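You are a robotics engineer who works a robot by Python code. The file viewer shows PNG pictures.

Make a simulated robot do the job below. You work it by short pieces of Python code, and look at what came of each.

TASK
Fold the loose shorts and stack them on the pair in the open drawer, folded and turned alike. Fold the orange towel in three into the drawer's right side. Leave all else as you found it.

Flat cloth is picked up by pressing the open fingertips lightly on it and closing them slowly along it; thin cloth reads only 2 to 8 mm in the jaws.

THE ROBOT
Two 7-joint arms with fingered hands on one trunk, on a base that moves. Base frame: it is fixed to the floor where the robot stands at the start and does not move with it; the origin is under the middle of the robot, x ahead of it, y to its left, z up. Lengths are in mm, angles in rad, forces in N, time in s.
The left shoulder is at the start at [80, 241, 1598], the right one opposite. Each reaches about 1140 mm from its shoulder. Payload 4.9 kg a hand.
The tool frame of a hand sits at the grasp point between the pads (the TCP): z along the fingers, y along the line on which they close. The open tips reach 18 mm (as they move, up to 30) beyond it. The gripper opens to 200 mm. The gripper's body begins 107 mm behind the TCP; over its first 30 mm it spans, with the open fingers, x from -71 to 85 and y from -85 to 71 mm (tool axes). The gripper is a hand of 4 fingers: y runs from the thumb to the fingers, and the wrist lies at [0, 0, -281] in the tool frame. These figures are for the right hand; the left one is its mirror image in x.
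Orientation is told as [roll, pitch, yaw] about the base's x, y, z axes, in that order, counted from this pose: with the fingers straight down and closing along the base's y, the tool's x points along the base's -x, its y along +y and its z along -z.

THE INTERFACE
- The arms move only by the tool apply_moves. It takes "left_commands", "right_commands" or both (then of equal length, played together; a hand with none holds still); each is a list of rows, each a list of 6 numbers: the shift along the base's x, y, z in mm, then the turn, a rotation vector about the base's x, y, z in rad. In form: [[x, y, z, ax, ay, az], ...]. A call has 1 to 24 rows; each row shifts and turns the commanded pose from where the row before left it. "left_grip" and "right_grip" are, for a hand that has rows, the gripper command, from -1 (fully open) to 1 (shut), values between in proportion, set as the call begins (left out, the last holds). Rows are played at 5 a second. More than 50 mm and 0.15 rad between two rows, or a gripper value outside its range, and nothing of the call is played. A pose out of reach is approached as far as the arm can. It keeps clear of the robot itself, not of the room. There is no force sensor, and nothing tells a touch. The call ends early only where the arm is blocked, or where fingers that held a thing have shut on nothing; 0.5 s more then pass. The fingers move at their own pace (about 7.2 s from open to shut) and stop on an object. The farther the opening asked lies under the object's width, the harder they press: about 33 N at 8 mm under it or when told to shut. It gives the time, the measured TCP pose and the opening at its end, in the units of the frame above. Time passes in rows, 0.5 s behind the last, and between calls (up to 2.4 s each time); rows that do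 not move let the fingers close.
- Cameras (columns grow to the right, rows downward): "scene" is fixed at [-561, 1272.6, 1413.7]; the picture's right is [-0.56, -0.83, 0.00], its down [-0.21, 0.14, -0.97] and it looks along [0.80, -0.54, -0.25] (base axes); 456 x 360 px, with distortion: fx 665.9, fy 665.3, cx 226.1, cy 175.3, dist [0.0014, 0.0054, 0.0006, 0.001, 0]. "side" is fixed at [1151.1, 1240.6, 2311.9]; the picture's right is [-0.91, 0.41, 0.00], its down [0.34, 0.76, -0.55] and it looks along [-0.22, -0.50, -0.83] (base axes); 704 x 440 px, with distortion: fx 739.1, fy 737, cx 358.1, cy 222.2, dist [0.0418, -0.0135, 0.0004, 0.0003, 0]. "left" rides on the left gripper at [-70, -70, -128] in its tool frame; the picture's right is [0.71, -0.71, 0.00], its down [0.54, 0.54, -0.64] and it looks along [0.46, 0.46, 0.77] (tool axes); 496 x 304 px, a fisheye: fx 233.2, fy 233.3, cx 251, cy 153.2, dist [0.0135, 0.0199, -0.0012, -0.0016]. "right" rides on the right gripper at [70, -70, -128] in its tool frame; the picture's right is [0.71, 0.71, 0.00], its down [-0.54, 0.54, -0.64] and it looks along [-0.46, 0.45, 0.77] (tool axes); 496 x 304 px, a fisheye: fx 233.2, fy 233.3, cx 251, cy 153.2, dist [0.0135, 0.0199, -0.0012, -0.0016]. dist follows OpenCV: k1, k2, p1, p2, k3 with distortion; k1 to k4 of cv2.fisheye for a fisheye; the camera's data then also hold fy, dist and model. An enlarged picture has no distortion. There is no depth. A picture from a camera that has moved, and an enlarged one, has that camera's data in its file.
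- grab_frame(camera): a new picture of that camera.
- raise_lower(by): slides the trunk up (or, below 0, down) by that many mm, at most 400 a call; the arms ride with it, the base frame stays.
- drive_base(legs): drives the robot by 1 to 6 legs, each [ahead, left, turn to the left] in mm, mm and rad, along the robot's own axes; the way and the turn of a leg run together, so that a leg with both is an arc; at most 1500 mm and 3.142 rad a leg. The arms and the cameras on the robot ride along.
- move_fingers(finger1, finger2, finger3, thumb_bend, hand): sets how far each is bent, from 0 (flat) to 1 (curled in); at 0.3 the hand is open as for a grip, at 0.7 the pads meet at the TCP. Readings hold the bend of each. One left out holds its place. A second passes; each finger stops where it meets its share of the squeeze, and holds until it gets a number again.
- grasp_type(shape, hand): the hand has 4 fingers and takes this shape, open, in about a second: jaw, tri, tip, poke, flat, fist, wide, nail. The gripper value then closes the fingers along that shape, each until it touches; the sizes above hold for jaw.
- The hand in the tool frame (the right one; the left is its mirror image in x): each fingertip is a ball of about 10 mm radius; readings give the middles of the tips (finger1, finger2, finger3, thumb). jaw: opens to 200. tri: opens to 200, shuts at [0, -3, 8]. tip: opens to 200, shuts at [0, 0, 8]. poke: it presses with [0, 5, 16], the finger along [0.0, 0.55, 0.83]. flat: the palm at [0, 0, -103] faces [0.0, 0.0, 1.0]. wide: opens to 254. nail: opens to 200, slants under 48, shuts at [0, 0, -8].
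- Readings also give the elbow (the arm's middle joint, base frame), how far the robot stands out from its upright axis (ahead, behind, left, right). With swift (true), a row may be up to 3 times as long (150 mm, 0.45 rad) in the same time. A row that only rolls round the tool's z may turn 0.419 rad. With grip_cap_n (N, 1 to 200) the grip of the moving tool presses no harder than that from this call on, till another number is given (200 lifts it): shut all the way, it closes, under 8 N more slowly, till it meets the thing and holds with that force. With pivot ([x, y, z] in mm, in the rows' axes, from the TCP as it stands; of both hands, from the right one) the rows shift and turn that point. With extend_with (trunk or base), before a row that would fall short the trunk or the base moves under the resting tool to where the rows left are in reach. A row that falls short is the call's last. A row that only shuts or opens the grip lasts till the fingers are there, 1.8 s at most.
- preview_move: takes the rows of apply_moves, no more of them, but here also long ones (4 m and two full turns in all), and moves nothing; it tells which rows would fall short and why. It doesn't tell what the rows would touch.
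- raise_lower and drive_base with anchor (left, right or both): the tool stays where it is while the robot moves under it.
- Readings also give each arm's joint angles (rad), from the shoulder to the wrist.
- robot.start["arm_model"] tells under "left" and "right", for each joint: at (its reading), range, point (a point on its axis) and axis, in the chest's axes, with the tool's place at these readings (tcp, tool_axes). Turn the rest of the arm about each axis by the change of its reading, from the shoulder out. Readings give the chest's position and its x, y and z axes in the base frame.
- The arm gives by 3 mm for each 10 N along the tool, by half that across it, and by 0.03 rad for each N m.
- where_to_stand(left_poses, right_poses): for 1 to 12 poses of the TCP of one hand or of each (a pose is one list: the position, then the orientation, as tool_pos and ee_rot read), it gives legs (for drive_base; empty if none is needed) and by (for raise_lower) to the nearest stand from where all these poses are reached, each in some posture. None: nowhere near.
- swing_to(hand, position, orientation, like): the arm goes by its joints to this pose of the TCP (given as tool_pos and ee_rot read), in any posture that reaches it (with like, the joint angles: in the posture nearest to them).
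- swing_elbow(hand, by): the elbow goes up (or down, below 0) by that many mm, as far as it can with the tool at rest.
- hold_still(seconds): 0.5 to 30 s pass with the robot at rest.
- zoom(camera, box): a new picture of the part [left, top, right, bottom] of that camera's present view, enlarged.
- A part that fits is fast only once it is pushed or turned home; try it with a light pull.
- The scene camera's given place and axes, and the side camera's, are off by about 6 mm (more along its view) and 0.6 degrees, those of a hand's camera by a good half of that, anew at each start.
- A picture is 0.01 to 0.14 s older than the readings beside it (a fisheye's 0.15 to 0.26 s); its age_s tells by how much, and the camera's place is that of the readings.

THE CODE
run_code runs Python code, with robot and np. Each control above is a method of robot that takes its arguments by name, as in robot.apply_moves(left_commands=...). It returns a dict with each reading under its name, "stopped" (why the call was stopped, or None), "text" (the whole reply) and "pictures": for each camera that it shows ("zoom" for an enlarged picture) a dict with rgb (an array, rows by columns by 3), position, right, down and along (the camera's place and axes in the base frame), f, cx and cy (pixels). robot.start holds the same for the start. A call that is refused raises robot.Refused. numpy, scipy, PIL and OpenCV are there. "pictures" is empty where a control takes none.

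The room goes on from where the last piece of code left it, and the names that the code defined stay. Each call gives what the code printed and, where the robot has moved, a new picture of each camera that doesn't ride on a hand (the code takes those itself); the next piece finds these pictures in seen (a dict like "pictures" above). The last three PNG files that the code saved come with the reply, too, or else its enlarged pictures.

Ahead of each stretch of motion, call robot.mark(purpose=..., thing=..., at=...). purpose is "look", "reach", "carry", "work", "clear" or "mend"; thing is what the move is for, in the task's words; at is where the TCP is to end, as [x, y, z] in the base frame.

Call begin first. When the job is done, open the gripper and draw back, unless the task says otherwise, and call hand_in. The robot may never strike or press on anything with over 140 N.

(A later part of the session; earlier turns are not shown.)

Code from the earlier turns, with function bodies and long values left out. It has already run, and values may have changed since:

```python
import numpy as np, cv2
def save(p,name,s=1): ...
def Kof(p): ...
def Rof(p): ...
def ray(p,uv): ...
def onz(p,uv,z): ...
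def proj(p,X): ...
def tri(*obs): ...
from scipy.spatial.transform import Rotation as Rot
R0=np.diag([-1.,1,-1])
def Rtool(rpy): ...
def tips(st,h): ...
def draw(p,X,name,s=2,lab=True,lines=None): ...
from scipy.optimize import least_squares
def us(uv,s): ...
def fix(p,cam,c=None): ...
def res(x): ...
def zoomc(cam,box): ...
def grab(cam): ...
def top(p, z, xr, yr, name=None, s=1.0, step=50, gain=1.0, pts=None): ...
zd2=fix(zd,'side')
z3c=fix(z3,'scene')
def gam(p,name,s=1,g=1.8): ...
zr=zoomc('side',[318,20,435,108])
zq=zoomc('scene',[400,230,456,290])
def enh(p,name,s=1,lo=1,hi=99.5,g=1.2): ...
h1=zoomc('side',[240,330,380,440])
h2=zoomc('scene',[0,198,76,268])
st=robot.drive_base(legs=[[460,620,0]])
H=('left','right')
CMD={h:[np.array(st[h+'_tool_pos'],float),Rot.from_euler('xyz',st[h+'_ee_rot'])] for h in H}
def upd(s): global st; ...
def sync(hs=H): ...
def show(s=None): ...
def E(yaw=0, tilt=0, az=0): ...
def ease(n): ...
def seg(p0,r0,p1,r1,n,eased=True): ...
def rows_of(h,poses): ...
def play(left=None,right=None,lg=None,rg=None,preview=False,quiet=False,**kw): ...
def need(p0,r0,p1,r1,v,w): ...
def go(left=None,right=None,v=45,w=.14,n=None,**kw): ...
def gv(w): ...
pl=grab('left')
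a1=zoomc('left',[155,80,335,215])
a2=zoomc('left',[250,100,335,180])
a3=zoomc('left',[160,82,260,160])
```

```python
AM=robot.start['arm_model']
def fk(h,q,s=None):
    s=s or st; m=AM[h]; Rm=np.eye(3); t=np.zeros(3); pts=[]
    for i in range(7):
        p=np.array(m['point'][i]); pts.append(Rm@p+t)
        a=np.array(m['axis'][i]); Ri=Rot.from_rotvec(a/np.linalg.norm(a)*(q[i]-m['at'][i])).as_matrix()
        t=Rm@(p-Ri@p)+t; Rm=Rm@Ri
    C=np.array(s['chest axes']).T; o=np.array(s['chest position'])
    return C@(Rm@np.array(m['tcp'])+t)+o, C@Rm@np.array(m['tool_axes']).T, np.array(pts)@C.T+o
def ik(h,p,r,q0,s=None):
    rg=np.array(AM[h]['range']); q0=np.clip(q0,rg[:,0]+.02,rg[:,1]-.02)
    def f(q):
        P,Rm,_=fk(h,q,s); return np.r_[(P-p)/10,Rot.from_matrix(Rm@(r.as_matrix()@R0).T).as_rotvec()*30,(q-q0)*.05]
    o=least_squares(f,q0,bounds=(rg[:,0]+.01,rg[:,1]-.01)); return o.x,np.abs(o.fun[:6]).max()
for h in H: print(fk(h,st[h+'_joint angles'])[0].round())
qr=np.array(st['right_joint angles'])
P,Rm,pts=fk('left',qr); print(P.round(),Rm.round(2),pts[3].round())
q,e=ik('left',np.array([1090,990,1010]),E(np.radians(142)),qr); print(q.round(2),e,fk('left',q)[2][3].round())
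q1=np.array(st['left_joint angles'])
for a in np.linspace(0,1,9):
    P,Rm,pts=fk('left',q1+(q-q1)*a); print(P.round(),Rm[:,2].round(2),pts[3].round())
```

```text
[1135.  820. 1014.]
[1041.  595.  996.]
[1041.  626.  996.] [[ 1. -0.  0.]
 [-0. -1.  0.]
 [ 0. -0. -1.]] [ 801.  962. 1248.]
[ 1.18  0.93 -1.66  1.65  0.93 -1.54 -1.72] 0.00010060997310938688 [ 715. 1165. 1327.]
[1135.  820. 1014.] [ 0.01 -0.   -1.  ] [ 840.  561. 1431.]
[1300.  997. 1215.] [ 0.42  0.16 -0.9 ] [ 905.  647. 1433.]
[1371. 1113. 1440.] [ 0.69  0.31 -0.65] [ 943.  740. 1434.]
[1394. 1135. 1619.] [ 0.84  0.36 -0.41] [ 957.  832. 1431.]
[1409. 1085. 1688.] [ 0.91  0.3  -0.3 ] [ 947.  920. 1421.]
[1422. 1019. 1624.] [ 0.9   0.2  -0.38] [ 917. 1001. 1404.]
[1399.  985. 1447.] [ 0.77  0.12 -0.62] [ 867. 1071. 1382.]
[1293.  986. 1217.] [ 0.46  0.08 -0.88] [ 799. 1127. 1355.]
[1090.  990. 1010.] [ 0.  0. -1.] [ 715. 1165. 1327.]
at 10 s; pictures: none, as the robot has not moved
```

```python
robot.mark(purpose='reach',thing='loose shorts, left waist corner',at=[1090,990,1010])
try:
    upd(robot.swing_to(hand='left',position=[1090,990,1010],orientation=[0,0,float(np.radians(142))],like=[float(v) for v in q]))
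    CMD['left']=[np.array([1090,990,1010.]),E(np.radians(142))]
    show()
except robot.Refused as e: print('refused',e)
```

```text
t 21.5 stopped None base [456.8, 614.4, 0.001] trunk [-615.0, 225.0]
  left [1089.6, 990.2, 1009.9] [0.002, 0.002, 2.477] w 79.2 cmd [1090.  990. 1010.] elb [709.0, 1164.0, 1322.0] q [1.189, 0.916, -1.658, 1.672, 0.911, -1.559, -1.721]
  right [1045.7, 597.2, 994.5] [0.0, 0.002, 0.0] w 199.6 cmd [1046.1  596.6  994.3] elb [800.0, 259.0, 1249.0] q [0.548, 0.668, -1.47, 1.679, 0.672, -1.717, -0.56]
at 21 s; pictures: scene, side
```

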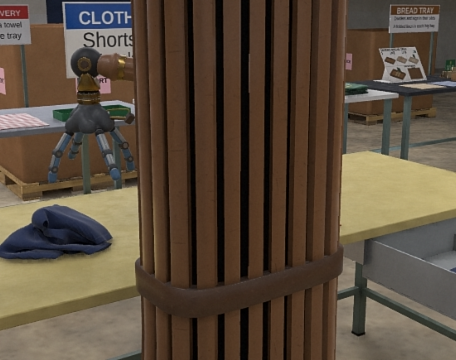

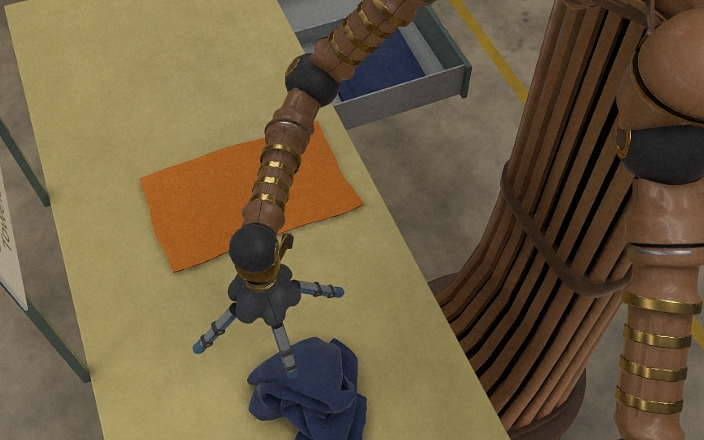

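```python
rad=np.radians
robot.mark(purpose='reach',thing='loose shorts, right waist corner',at=[1131,680,838])
go(right=([1132,680,1020],E(rad(49))),rg=gv(52),n=12)
upd(robot.raise_lower(by=-100)); 
for h in H: CMD[h][0][2]-=100
show(); print(st['right_fingertips'],tips(st,'right').round())
pr=grab('right'); pl=grab('left')
def cat(ps,name,s=1,g=1.4):
    a=[p['rgb'] if isinstance(p,dict) else p for p in ps]; hh=max(x.shape[0] for x in a)
    gam(np.concatenate([np.pad(x,((0,hh-x.shape[0]),(0,4),(0,0))) for x in a],1),name,s,g)
cat([pl,pr],'c.png',1.5)
```

```text
t 25.0 stopped None base [456.8, 614.4, 0.001] trunk [-615.0, 225.0]
  left [1089.6, 990.0, 1009.9] [0.002, 0.002, 2.477] w 79.2 cmd [1090.  990. 1010.] elb [709.0, 1164.0, 1322.0] q [1.189, 0.916, -1.658, 1.676, 0.911, -1.56, -1.719]
  right [1130.5, 679.4, 1020.7] [0.0, 0.0, 0.85] w 51.2 cmd [1132.  680. 1020.] elb [903.0, 328.0, 1338.0] q [0.229, 0.942, -1.435, 1.353, 0.927, -1.546, -1.333]
t 26.8 stopped None base [456.8, 614.4, 0.001] trunk [-515.0, 325.0]
  left [1089.5, 990.2, 910.5] [0.002, 0.002, 2.477] w 79.2 cmd [1090.  990.  910.] elb [710.0, 1165.0, 1224.0] q [1.187, 0.92, -1.66, 1.674, 0.913, -1.557, -1.717]
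  right [1129.8, 679.5, 921.5] [0.0, 0.0, 0.85] w 51.7 cmd [1132.  680.  920.] elb [903.0, 328.0, 1239.0] q [0.227, 0.941, -1.433, 1.353, 0.925, -1.546, -1.335]
[[145.9, -0.1, -14.2], [0.9, 35.7, 8.0], [-145.5, -0.4, -14.6], [-0.4, -36.3, 8.6]] [[1034.  570.  936.]
 [1102.  702.  914.]
 [1226.  789.  936.]
 [1157.  656.  913.]]
at 27 s; pictures: scene, side, c.png
```

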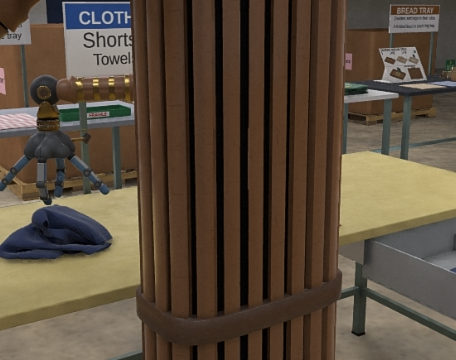

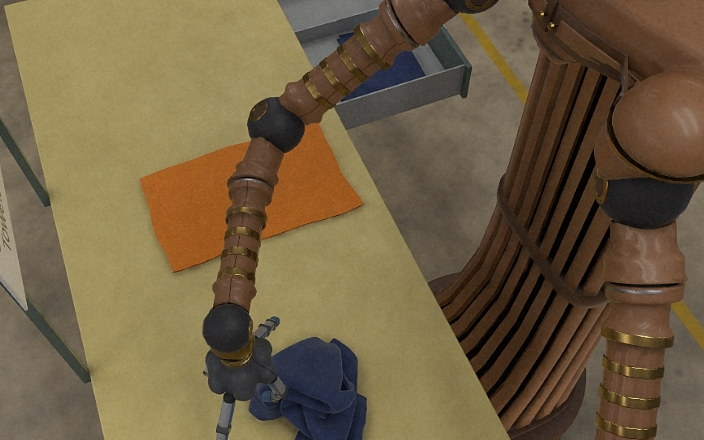

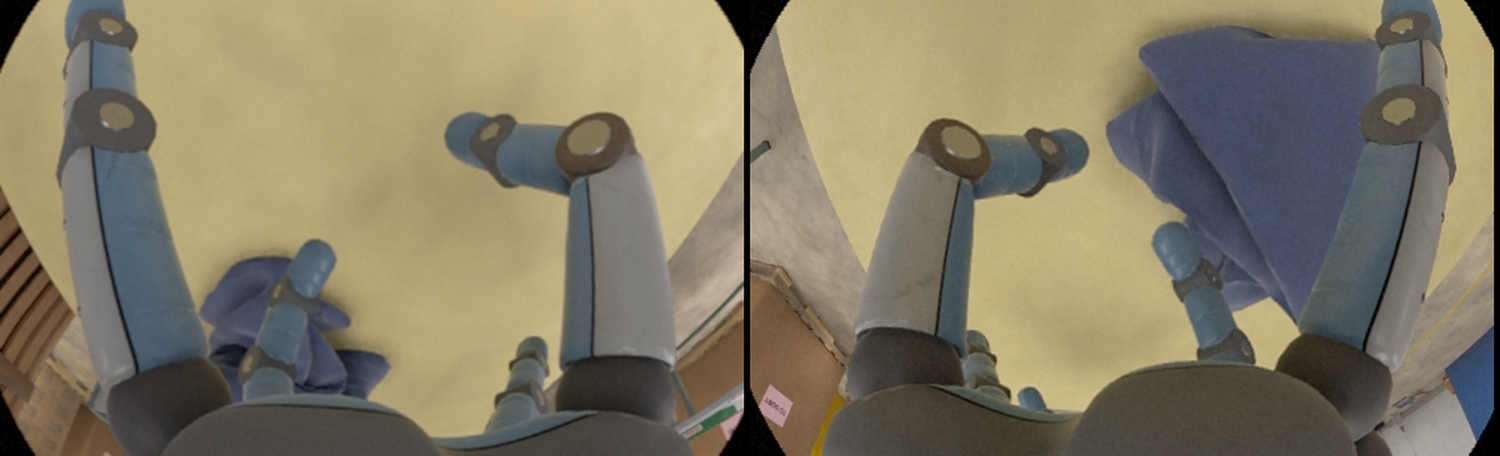

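```python
b1=zoomc('right',[225,20,345,140]); b2=zoomc('left',[190,190,275,275])
def enhp(p,g=1.2):
    q=dict(p); a=p['rgb'].astype(float); m=(a[...,2]>a[...,0]+8)
    h=np.percentile(a[m].max(1),99) if m.sum()>100 else 255
    q['rgb']=(255*np.clip(a/h*0.9,0,1)**(1/g)).astype(np.uint8); return q
PP=[[1141,681,823],[1106,703,830],[1158,657,820],[1115,652,845],[1123,617,821]]
draw(enhp(b1),PP,'z1.png',1.8); draw(enhp(b2),PP,'z2.png',1.8)
```

```text
at 27 s; pictures: z1.png, z2.png
```

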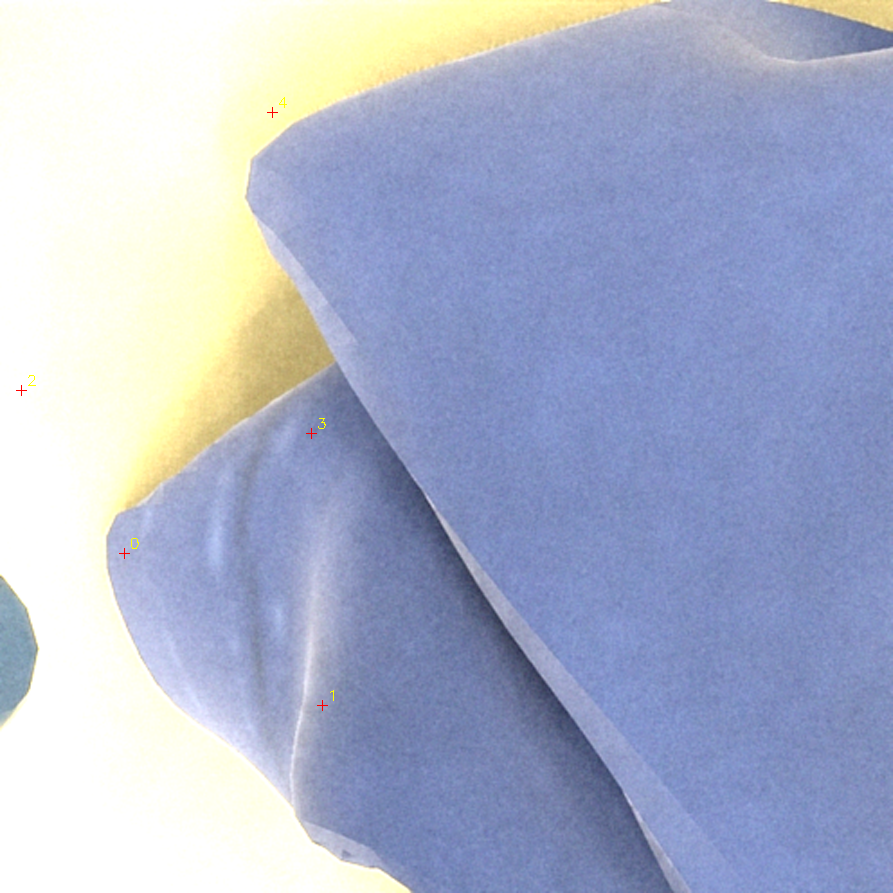

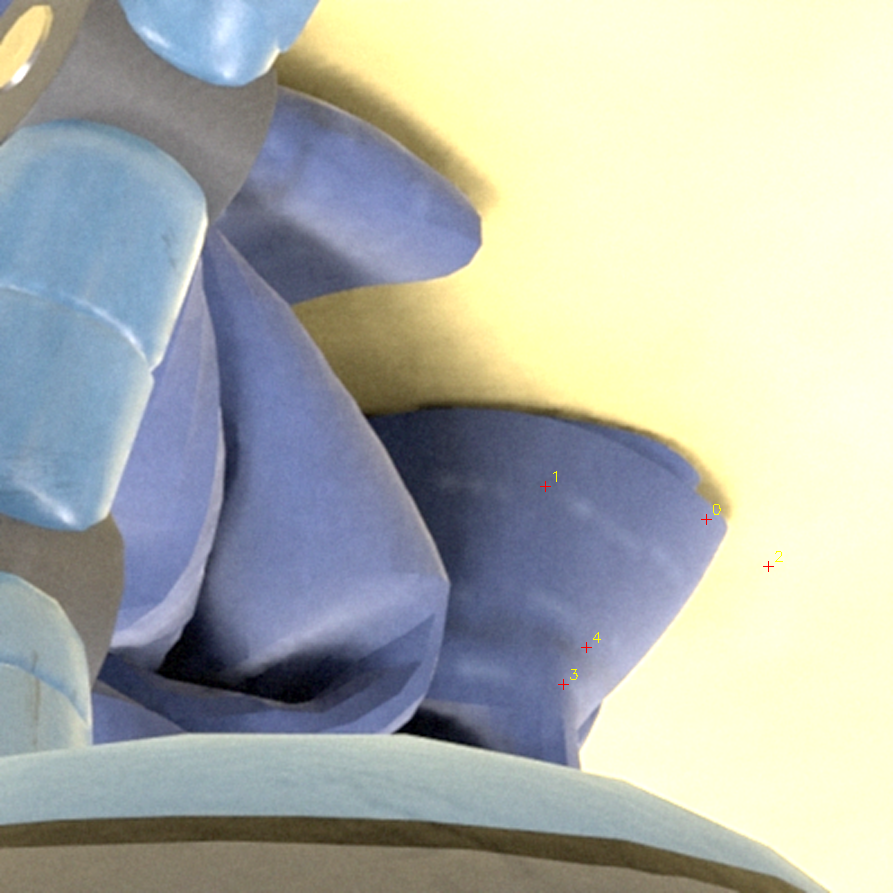

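```python
p,r=CMD['right']
poses=seg(p,r,[1134,680,848],r,3)+[(np.array([1134,680,842.]),r),(np.array([1134,680,838.]),r)]
play(right=poses)
print(st['right_fingertips'],tips(st,'right').round(1))
b1=zoomc('right',[200,80,330,210]); b2=zoomc('left',[190,190,275,275])
cat([enhp(b1),enhp(b2)],'c.png',1.5,1)
```

```text
t 28.3 stopped None base [456.8, 614.4, 0.001] trunk [-515.0, 325.0]
  left [1089.8, 989.8, 910.1] [0.002, 0.002, 2.477] w 79.2 cmd [1090.  990.  910.] elb [711.0, 1164.0, 1224.0] q [1.183, 0.92, -1.66, 1.669, 0.913, -1.555, -1.717]
  right [1132.4, 680.2, 841.8] [0.009, 0.0, 0.85] w 52.5 cmd [1134.  680.  838.] elb [888.0, 352.0, 1216.0] q [0.169, 0.876, -1.438, 1.171, 0.887, -1.41, -1.414]
[[145.9, -0.1, -14.2], [0.6, 35.6, 7.1], [-145.5, -0.4, -14.6], [-0.4, -36.3, 8.6]] [[1036.3  570.4  856. ]
 [1105.2  703.3  835. ]
 [1228.8  789.2  856.4]
 [1159.9  656.6  832.9]]
at 28 s; pictures: scene, side, c.png
```

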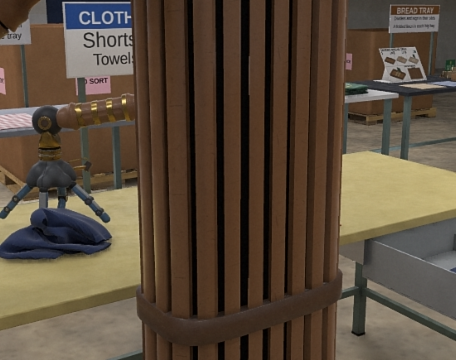

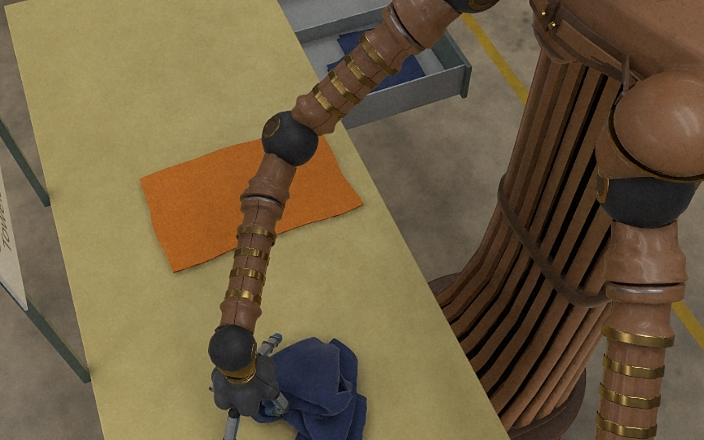

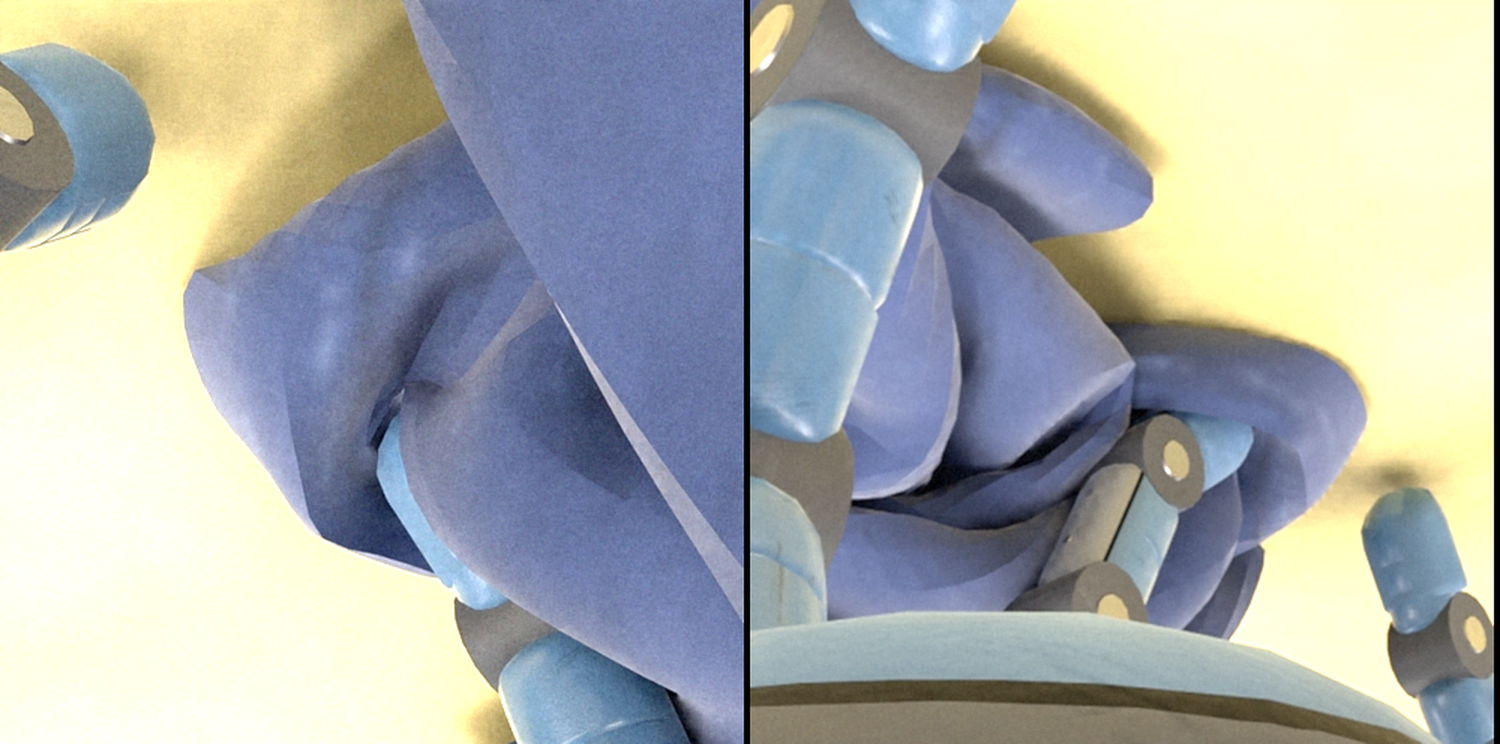

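```python
p,r=CMD['right']
play(right=[(p+[0,0,0.3*i],r) for i in range(1,11)],rg=1)
print(st['right_fingertips'],tips(st,'right').round(1))
b1=zoomc('right',[190,70,330,210]); b2=zoomc('left',[190,190,275,275])
cat([enhp(b1),enhp(b2)],'c.png',1.4,1)
```

```text
t 32.6 stopped None base [456.8, 614.4, 0.001] trunk [-515.0, 325.0]
  left [1090.2, 989.9, 910.1] [0.002, 0.002, 2.477] w 79.2 cmd [1090.  990.  910.] elb [710.0, 1165.0, 1224.0] q [1.185, 0.92, -1.66, 1.67, 0.913, -1.557, -1.717]
  right [1132.6, 679.6, 841.7] [0.002, 0.0, 0.85] w 11.2 cmd [1134.  680.  841.] elb [888.0, 351.0, 1215.0] q [0.173, 0.876, -1.442, 1.178, 0.88, -1.414, -1.407]
[[114.8, 0.1, 6.3], [1.2, 19.4, 4.1], [-115.2, -0.4, 6.3], [0.6, -1.7, 6.6]] [[1056.7  593.4  835.4]
 [1117.2  691.5  837.6]
 [1208.9  765.9  835.4]
 [1133.5  678.   835.1]]
at 33 s; pictures: scene, side, c.png
```

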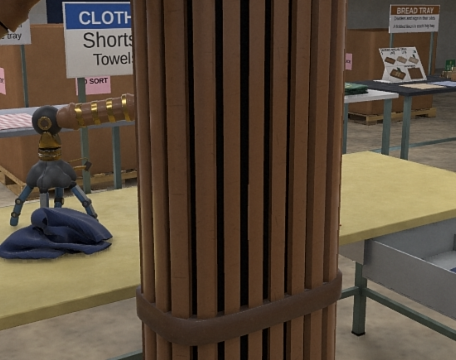

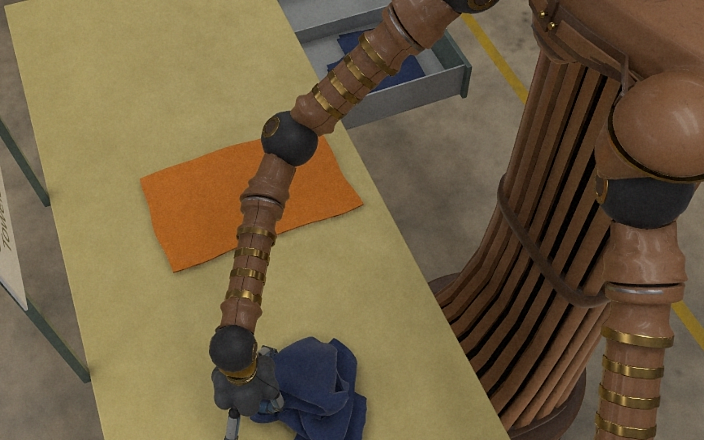

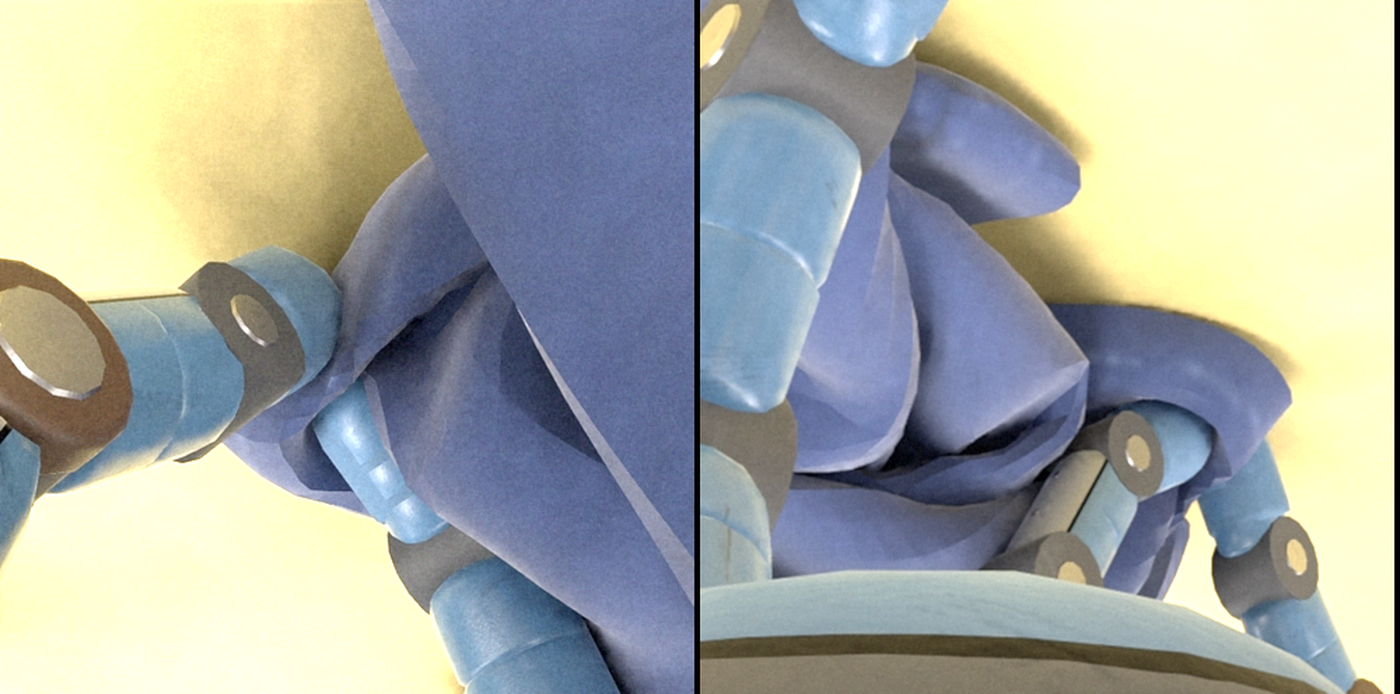

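```python
from scipy.interpolate import CubicSpline, PchipInterpolator
def spline(h,way,n,eased=True):
    # way: list of (pos, rot); a smooth path from the commanded pose, even in length
    P=np.array([CMD[h][0]]+[np.array(w[0],float) for w in way]); Rs=[CMD[h][1]]+[w[1] for w in way]
    d=np.r_[0,np.cumsum([max(np.linalg.norm(P[i+1]-P[i]),300*(Rs[i+1]*Rs[i].inv()).magnitude(),1e-3) for i in range(len(way))])]
    t=(ease(n) if eased else np.arange(1,n+1)/n)*d[-1]; t=np.minimum(t,d[-1])
    from scipy.spatial.transform import Slerp
    f=PchipInterpolator(d,P); g=Slerp(d,Rot.concatenate(Rs))
    return [(f(a),g(a)) for a in t]
robot.mark(purpose='work',thing='loose shorts: open out by the waist',at=[1150,530,950])
play(right=spline('right',[([1140,672,890],E(rad(47))),([1150,620,940],E(rad(36))),([1150,530,950],E(rad(20)))],13))
b1=zoomc('side',[170,260,430,440]); b2=zoomc('left',[120,130,300,275])
cat([enhp(b1),enhp(b2)],'c.png',1.3,1)
```

```text
t 35.6 stopped None base [456.8, 614.4, 0.001] trunk [-515.0, 325.0]
  left [1090.3, 989.9, 909.8] [0.002, 0.002, 2.477] w 79.2 cmd [1090.  990.  910.] elb [710.0, 1165.0, 1223.0] q [1.187, 0.92, -1.66, 1.67, 0.915, -1.555, -1.719]
  right [1148.9, 529.5, 951.1] [0.0, -0.005, 0.349] w 11.1 cmd [1150.  530.  950.] elb [858.0, 226.0, 1216.0] q [0.543, 0.874, -1.398, 1.538, 0.859, -1.674, -1.028]
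at 36 s; pictures: scene, side, c.png
```

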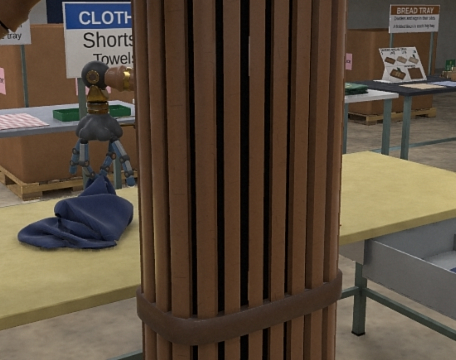

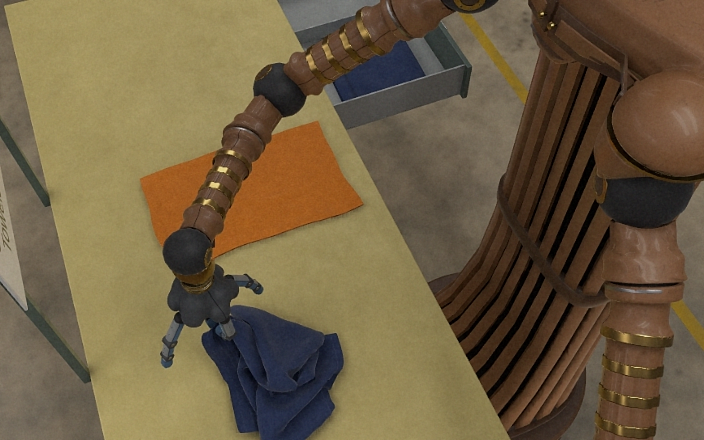

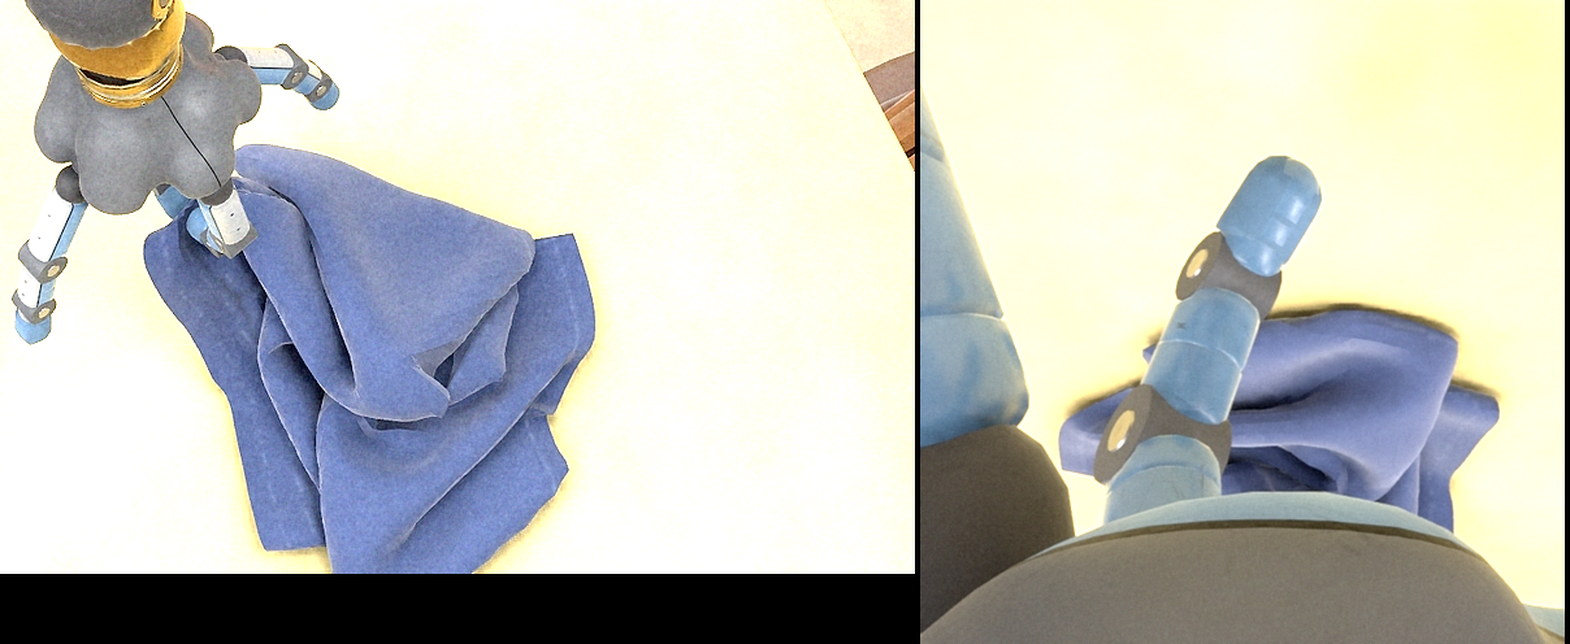

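```python
c1=zoomc('side',[185,320,300,440]); c2=zoomc('left',[240,205,295,262]); c3=zoomc('right',[200,60,400,260])
top(c1,826,(980,1200),(480,840),'t1.png',s=2.8,step=20,gain=2)
cat([enhp(c2),enhp(c3)],'c.png',1.4,1)
```

```text
at 36 s; pictures: t1.png, c.png
```

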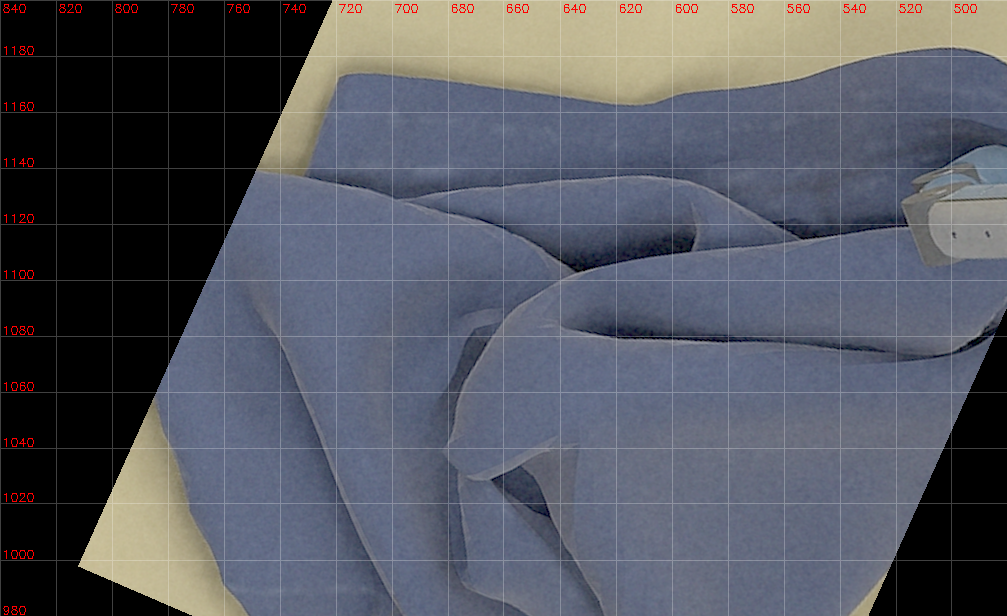

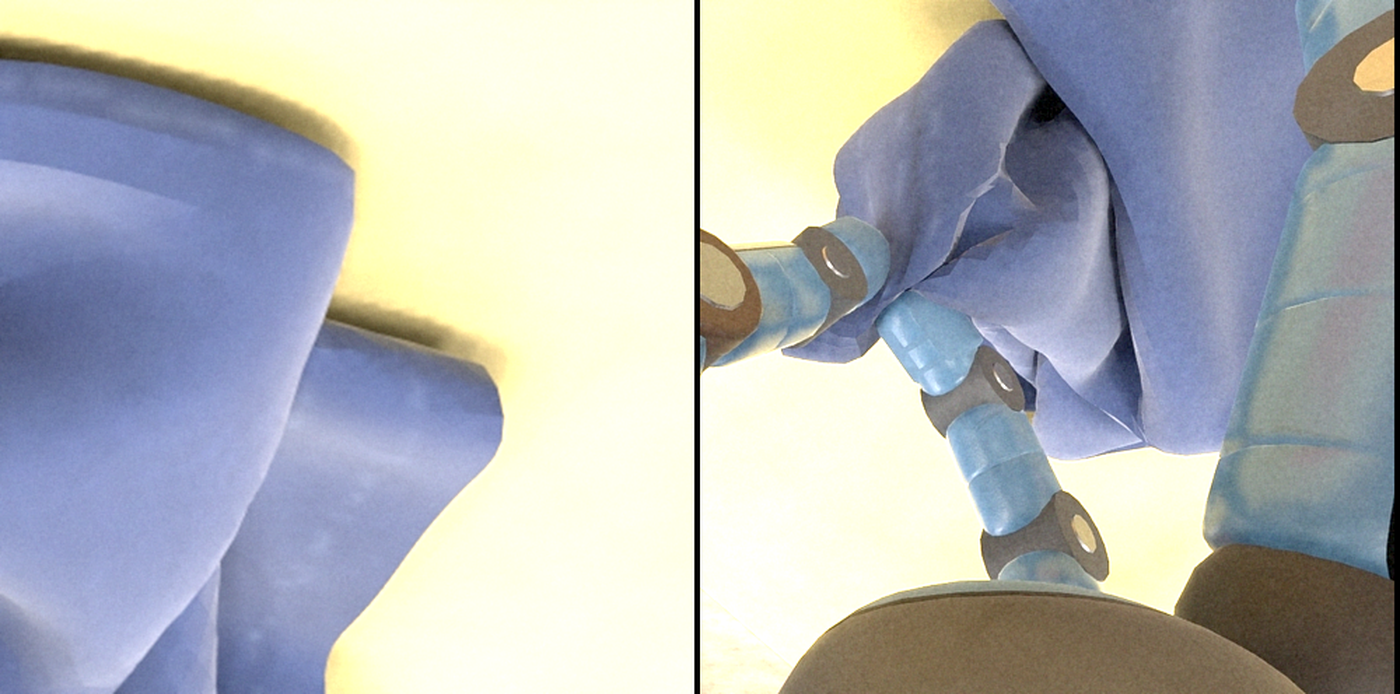

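```python
def clahe(p,clip=3):
    q=dict(p); g=cv2.GaussianBlur(p['rgb'],(0,0),1.0)[...,2]
    m=p['rgb'][...,2].astype(int)>p['rgb'][...,0].astype(int)+8
    lo,hi=np.percentile(g[m],[2,99.5]); a=np.clip((g.astype(float)-lo)/(hi-lo),0,1)*255
    q['rgb']=np.repeat(a.astype(np.uint8)[...,None],3,2); q['rgb'][~m]=(230,220,150); return q
def avg(cam,box,n=4):
    ps=[zoomc(cam,box) for i in range(n)]; q=dict(ps[0]); q['rgb']=np.mean([p['rgb'] for p in ps],0).astype(np.uint8); return q
d1=zoomc('side',[190,325,290,440]); d2=zoomc('left',[255,220,290,255]); d3=zoomc('scene',[10,165,140,255])
cat([clahe(d1),clahe(d2)],'c.png',1.2,1); enh(d3,'z1.png',2)
# drawer floor and divider
def onplane(p,uv,n,d):
    r=ray(p,uv); o=p['position']; n=np.array(n,float); return (o+r*((d-o@n)/(r@n))[:,None]).round(1)
th=-0.029; ny=np.array([-np.sin(th),np.cos(th),0]); nx=np.array([np.cos(th),np.sin(th),0])
dwall=np.array([635,-60,0])@ny
print('wall bottom',onplane(z3c,us([(403,388),(911,622)],2),ny,dwall),onplane(zd2,[(247,405),(604,297)],ny,dwall))
print('ref waist corner',tri((zr,us((203,450),2)),(zq,us((850,447),2))))
```

```text
wall bottom [[687.  -61.5 662.6]
 [344.8 -51.6 664.9]] [[596.7 -58.9 665.2]
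 [227.5 -48.2 658.3]]
ref waist corner (array([ 554.3, -309.2,  676.6]), [0.9, 0.9])
at 36 s; pictures: c.png, z1.png
```

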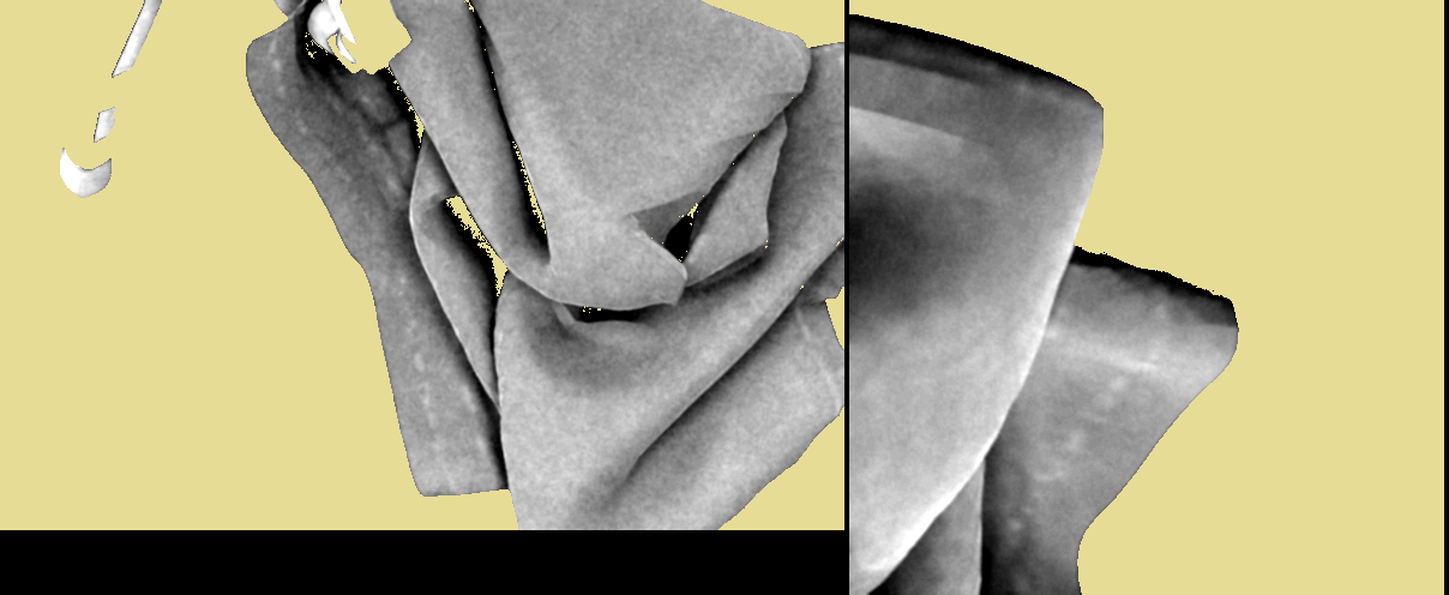

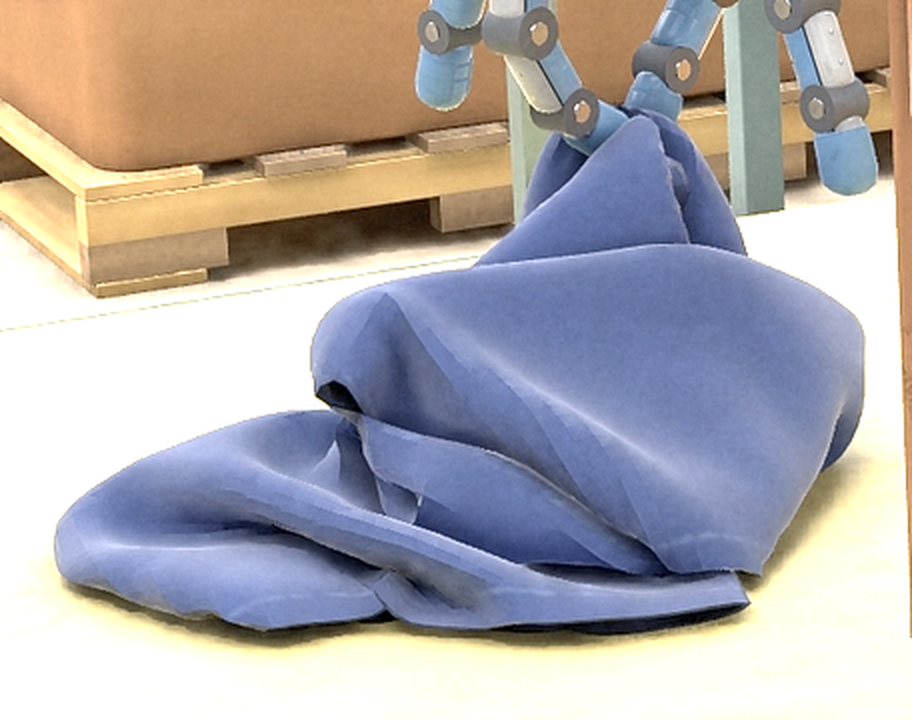

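```python
way=[([1120,560,1100],E(rad(15))),([1060,600,1400],E(rad(0),rad(15),0))]
play(right=spline('right',way,13),preview=True)
```

```text
every row is in reach
right fingertips at the last pose, as now bent (base frame): [[949.0, 600.0, 1365.0], [1058.0, 618.0, 1396.0], [1172.0, 600.0, 1425.0], [1061.0, 598.0, 1394.0]]
at 36 s; pictures: scene, side
```

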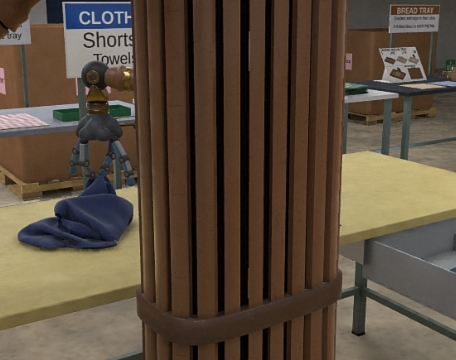

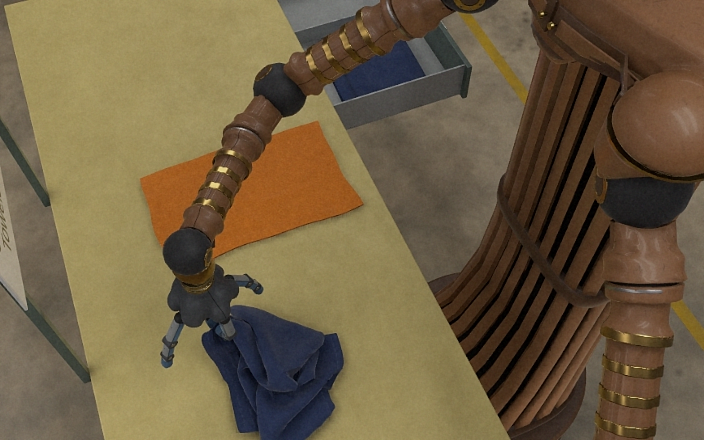

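```python
robot.mark(purpose='work',thing='loose shorts: open out by the waist',at=[1060,600,1400])
play(right=spline('right',way,15))
e1=zoomc('scene',[0,0,200,260]); e2=zoomc('side',[170,220,400,440])
cat([enhp(e1),enhp(e2)],'c.png',1.4,1)
```

```text
t 39.3 stopped None base [456.8, 614.4, 0.001] trunk [-515.0, 325.0]
  left [1090.4, 989.6, 909.9] [0.002, 0.002, 2.477] w 79.2 cmd [1090.  990.  910.] elb [710.0, 1164.0, 1223.0] q [1.185, 0.918, -1.656, 1.669, 0.913, -1.559, -1.721]
  right [1059.3, 600.0, 1401.2] [0.002, -0.263, -0.002] w 11.1 cmd [1060.  600. 1400.] elb [938.0, 192.0, 1599.0] q [0.511, 1.775, -1.292, 2.028, 1.609, -1.716, -0.042]
at 39 s; pictures: scene, side, c.png
```

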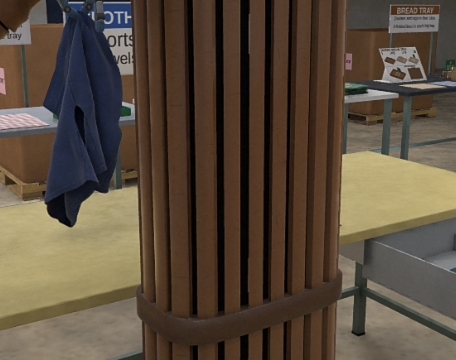

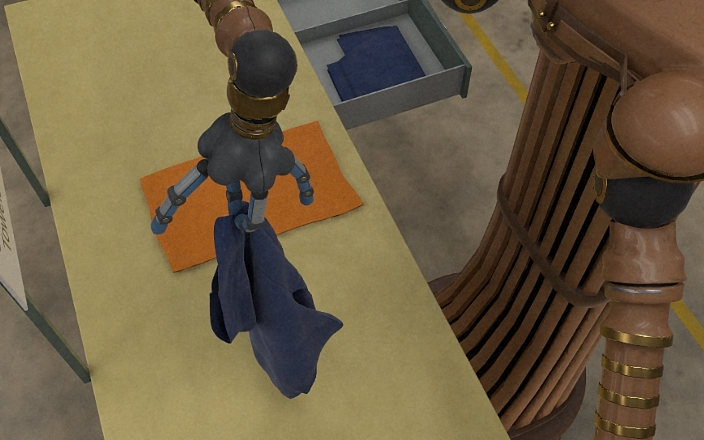

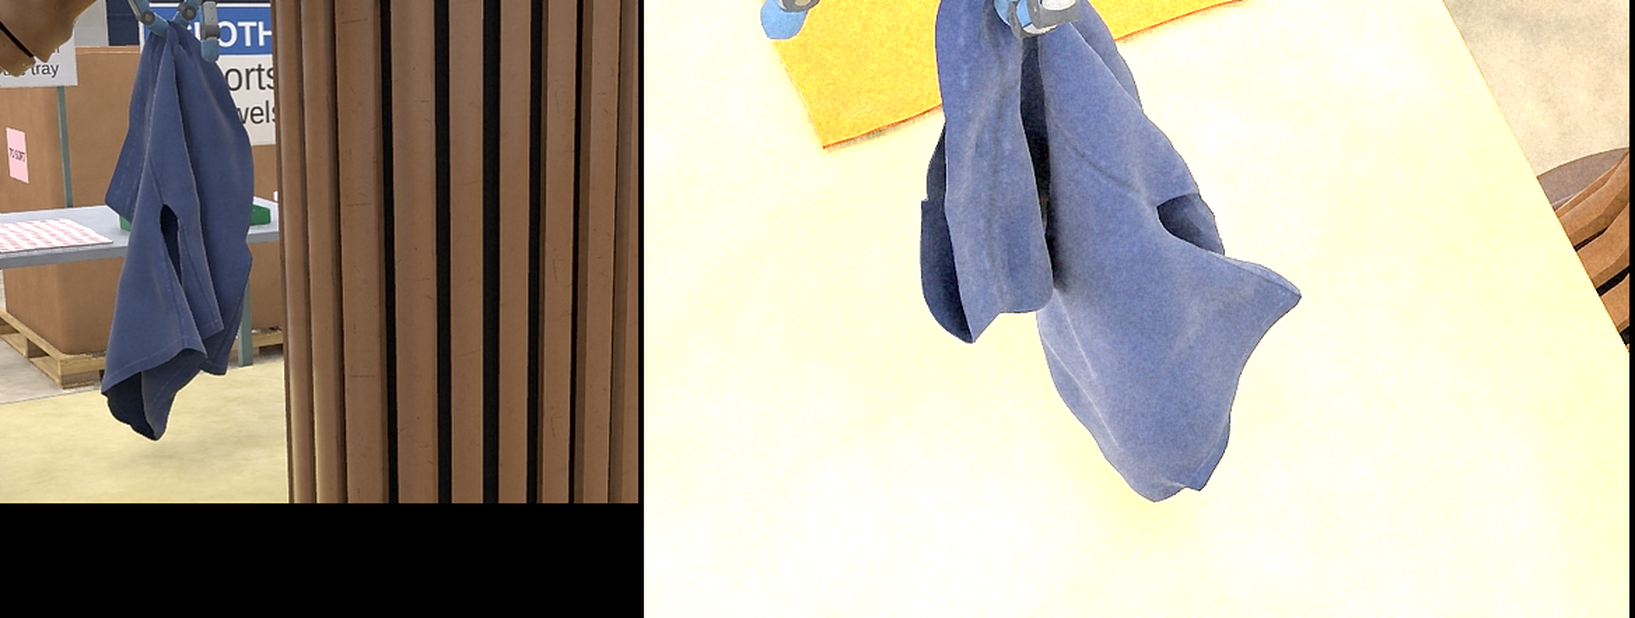

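```python
ref=zoomc('side',[300,0,470,110]); top(ref,677,(200,650),(-480,-30),'t1.png',s=1.8,gain=2)
e1=zoomc('scene',[30,10,130,150]); e2=zoomc('side',[185,215,295,360])
enh(e1,'z1.png',2.4); enh(e2,'z2.png',2)
print(e1['rgb'].shape,e2['rgb'].shape)
```

```text
(360, 456, 3) (442, 704, 3)
at 43 s; pictures: t1.png, z1.png, z2.png
```

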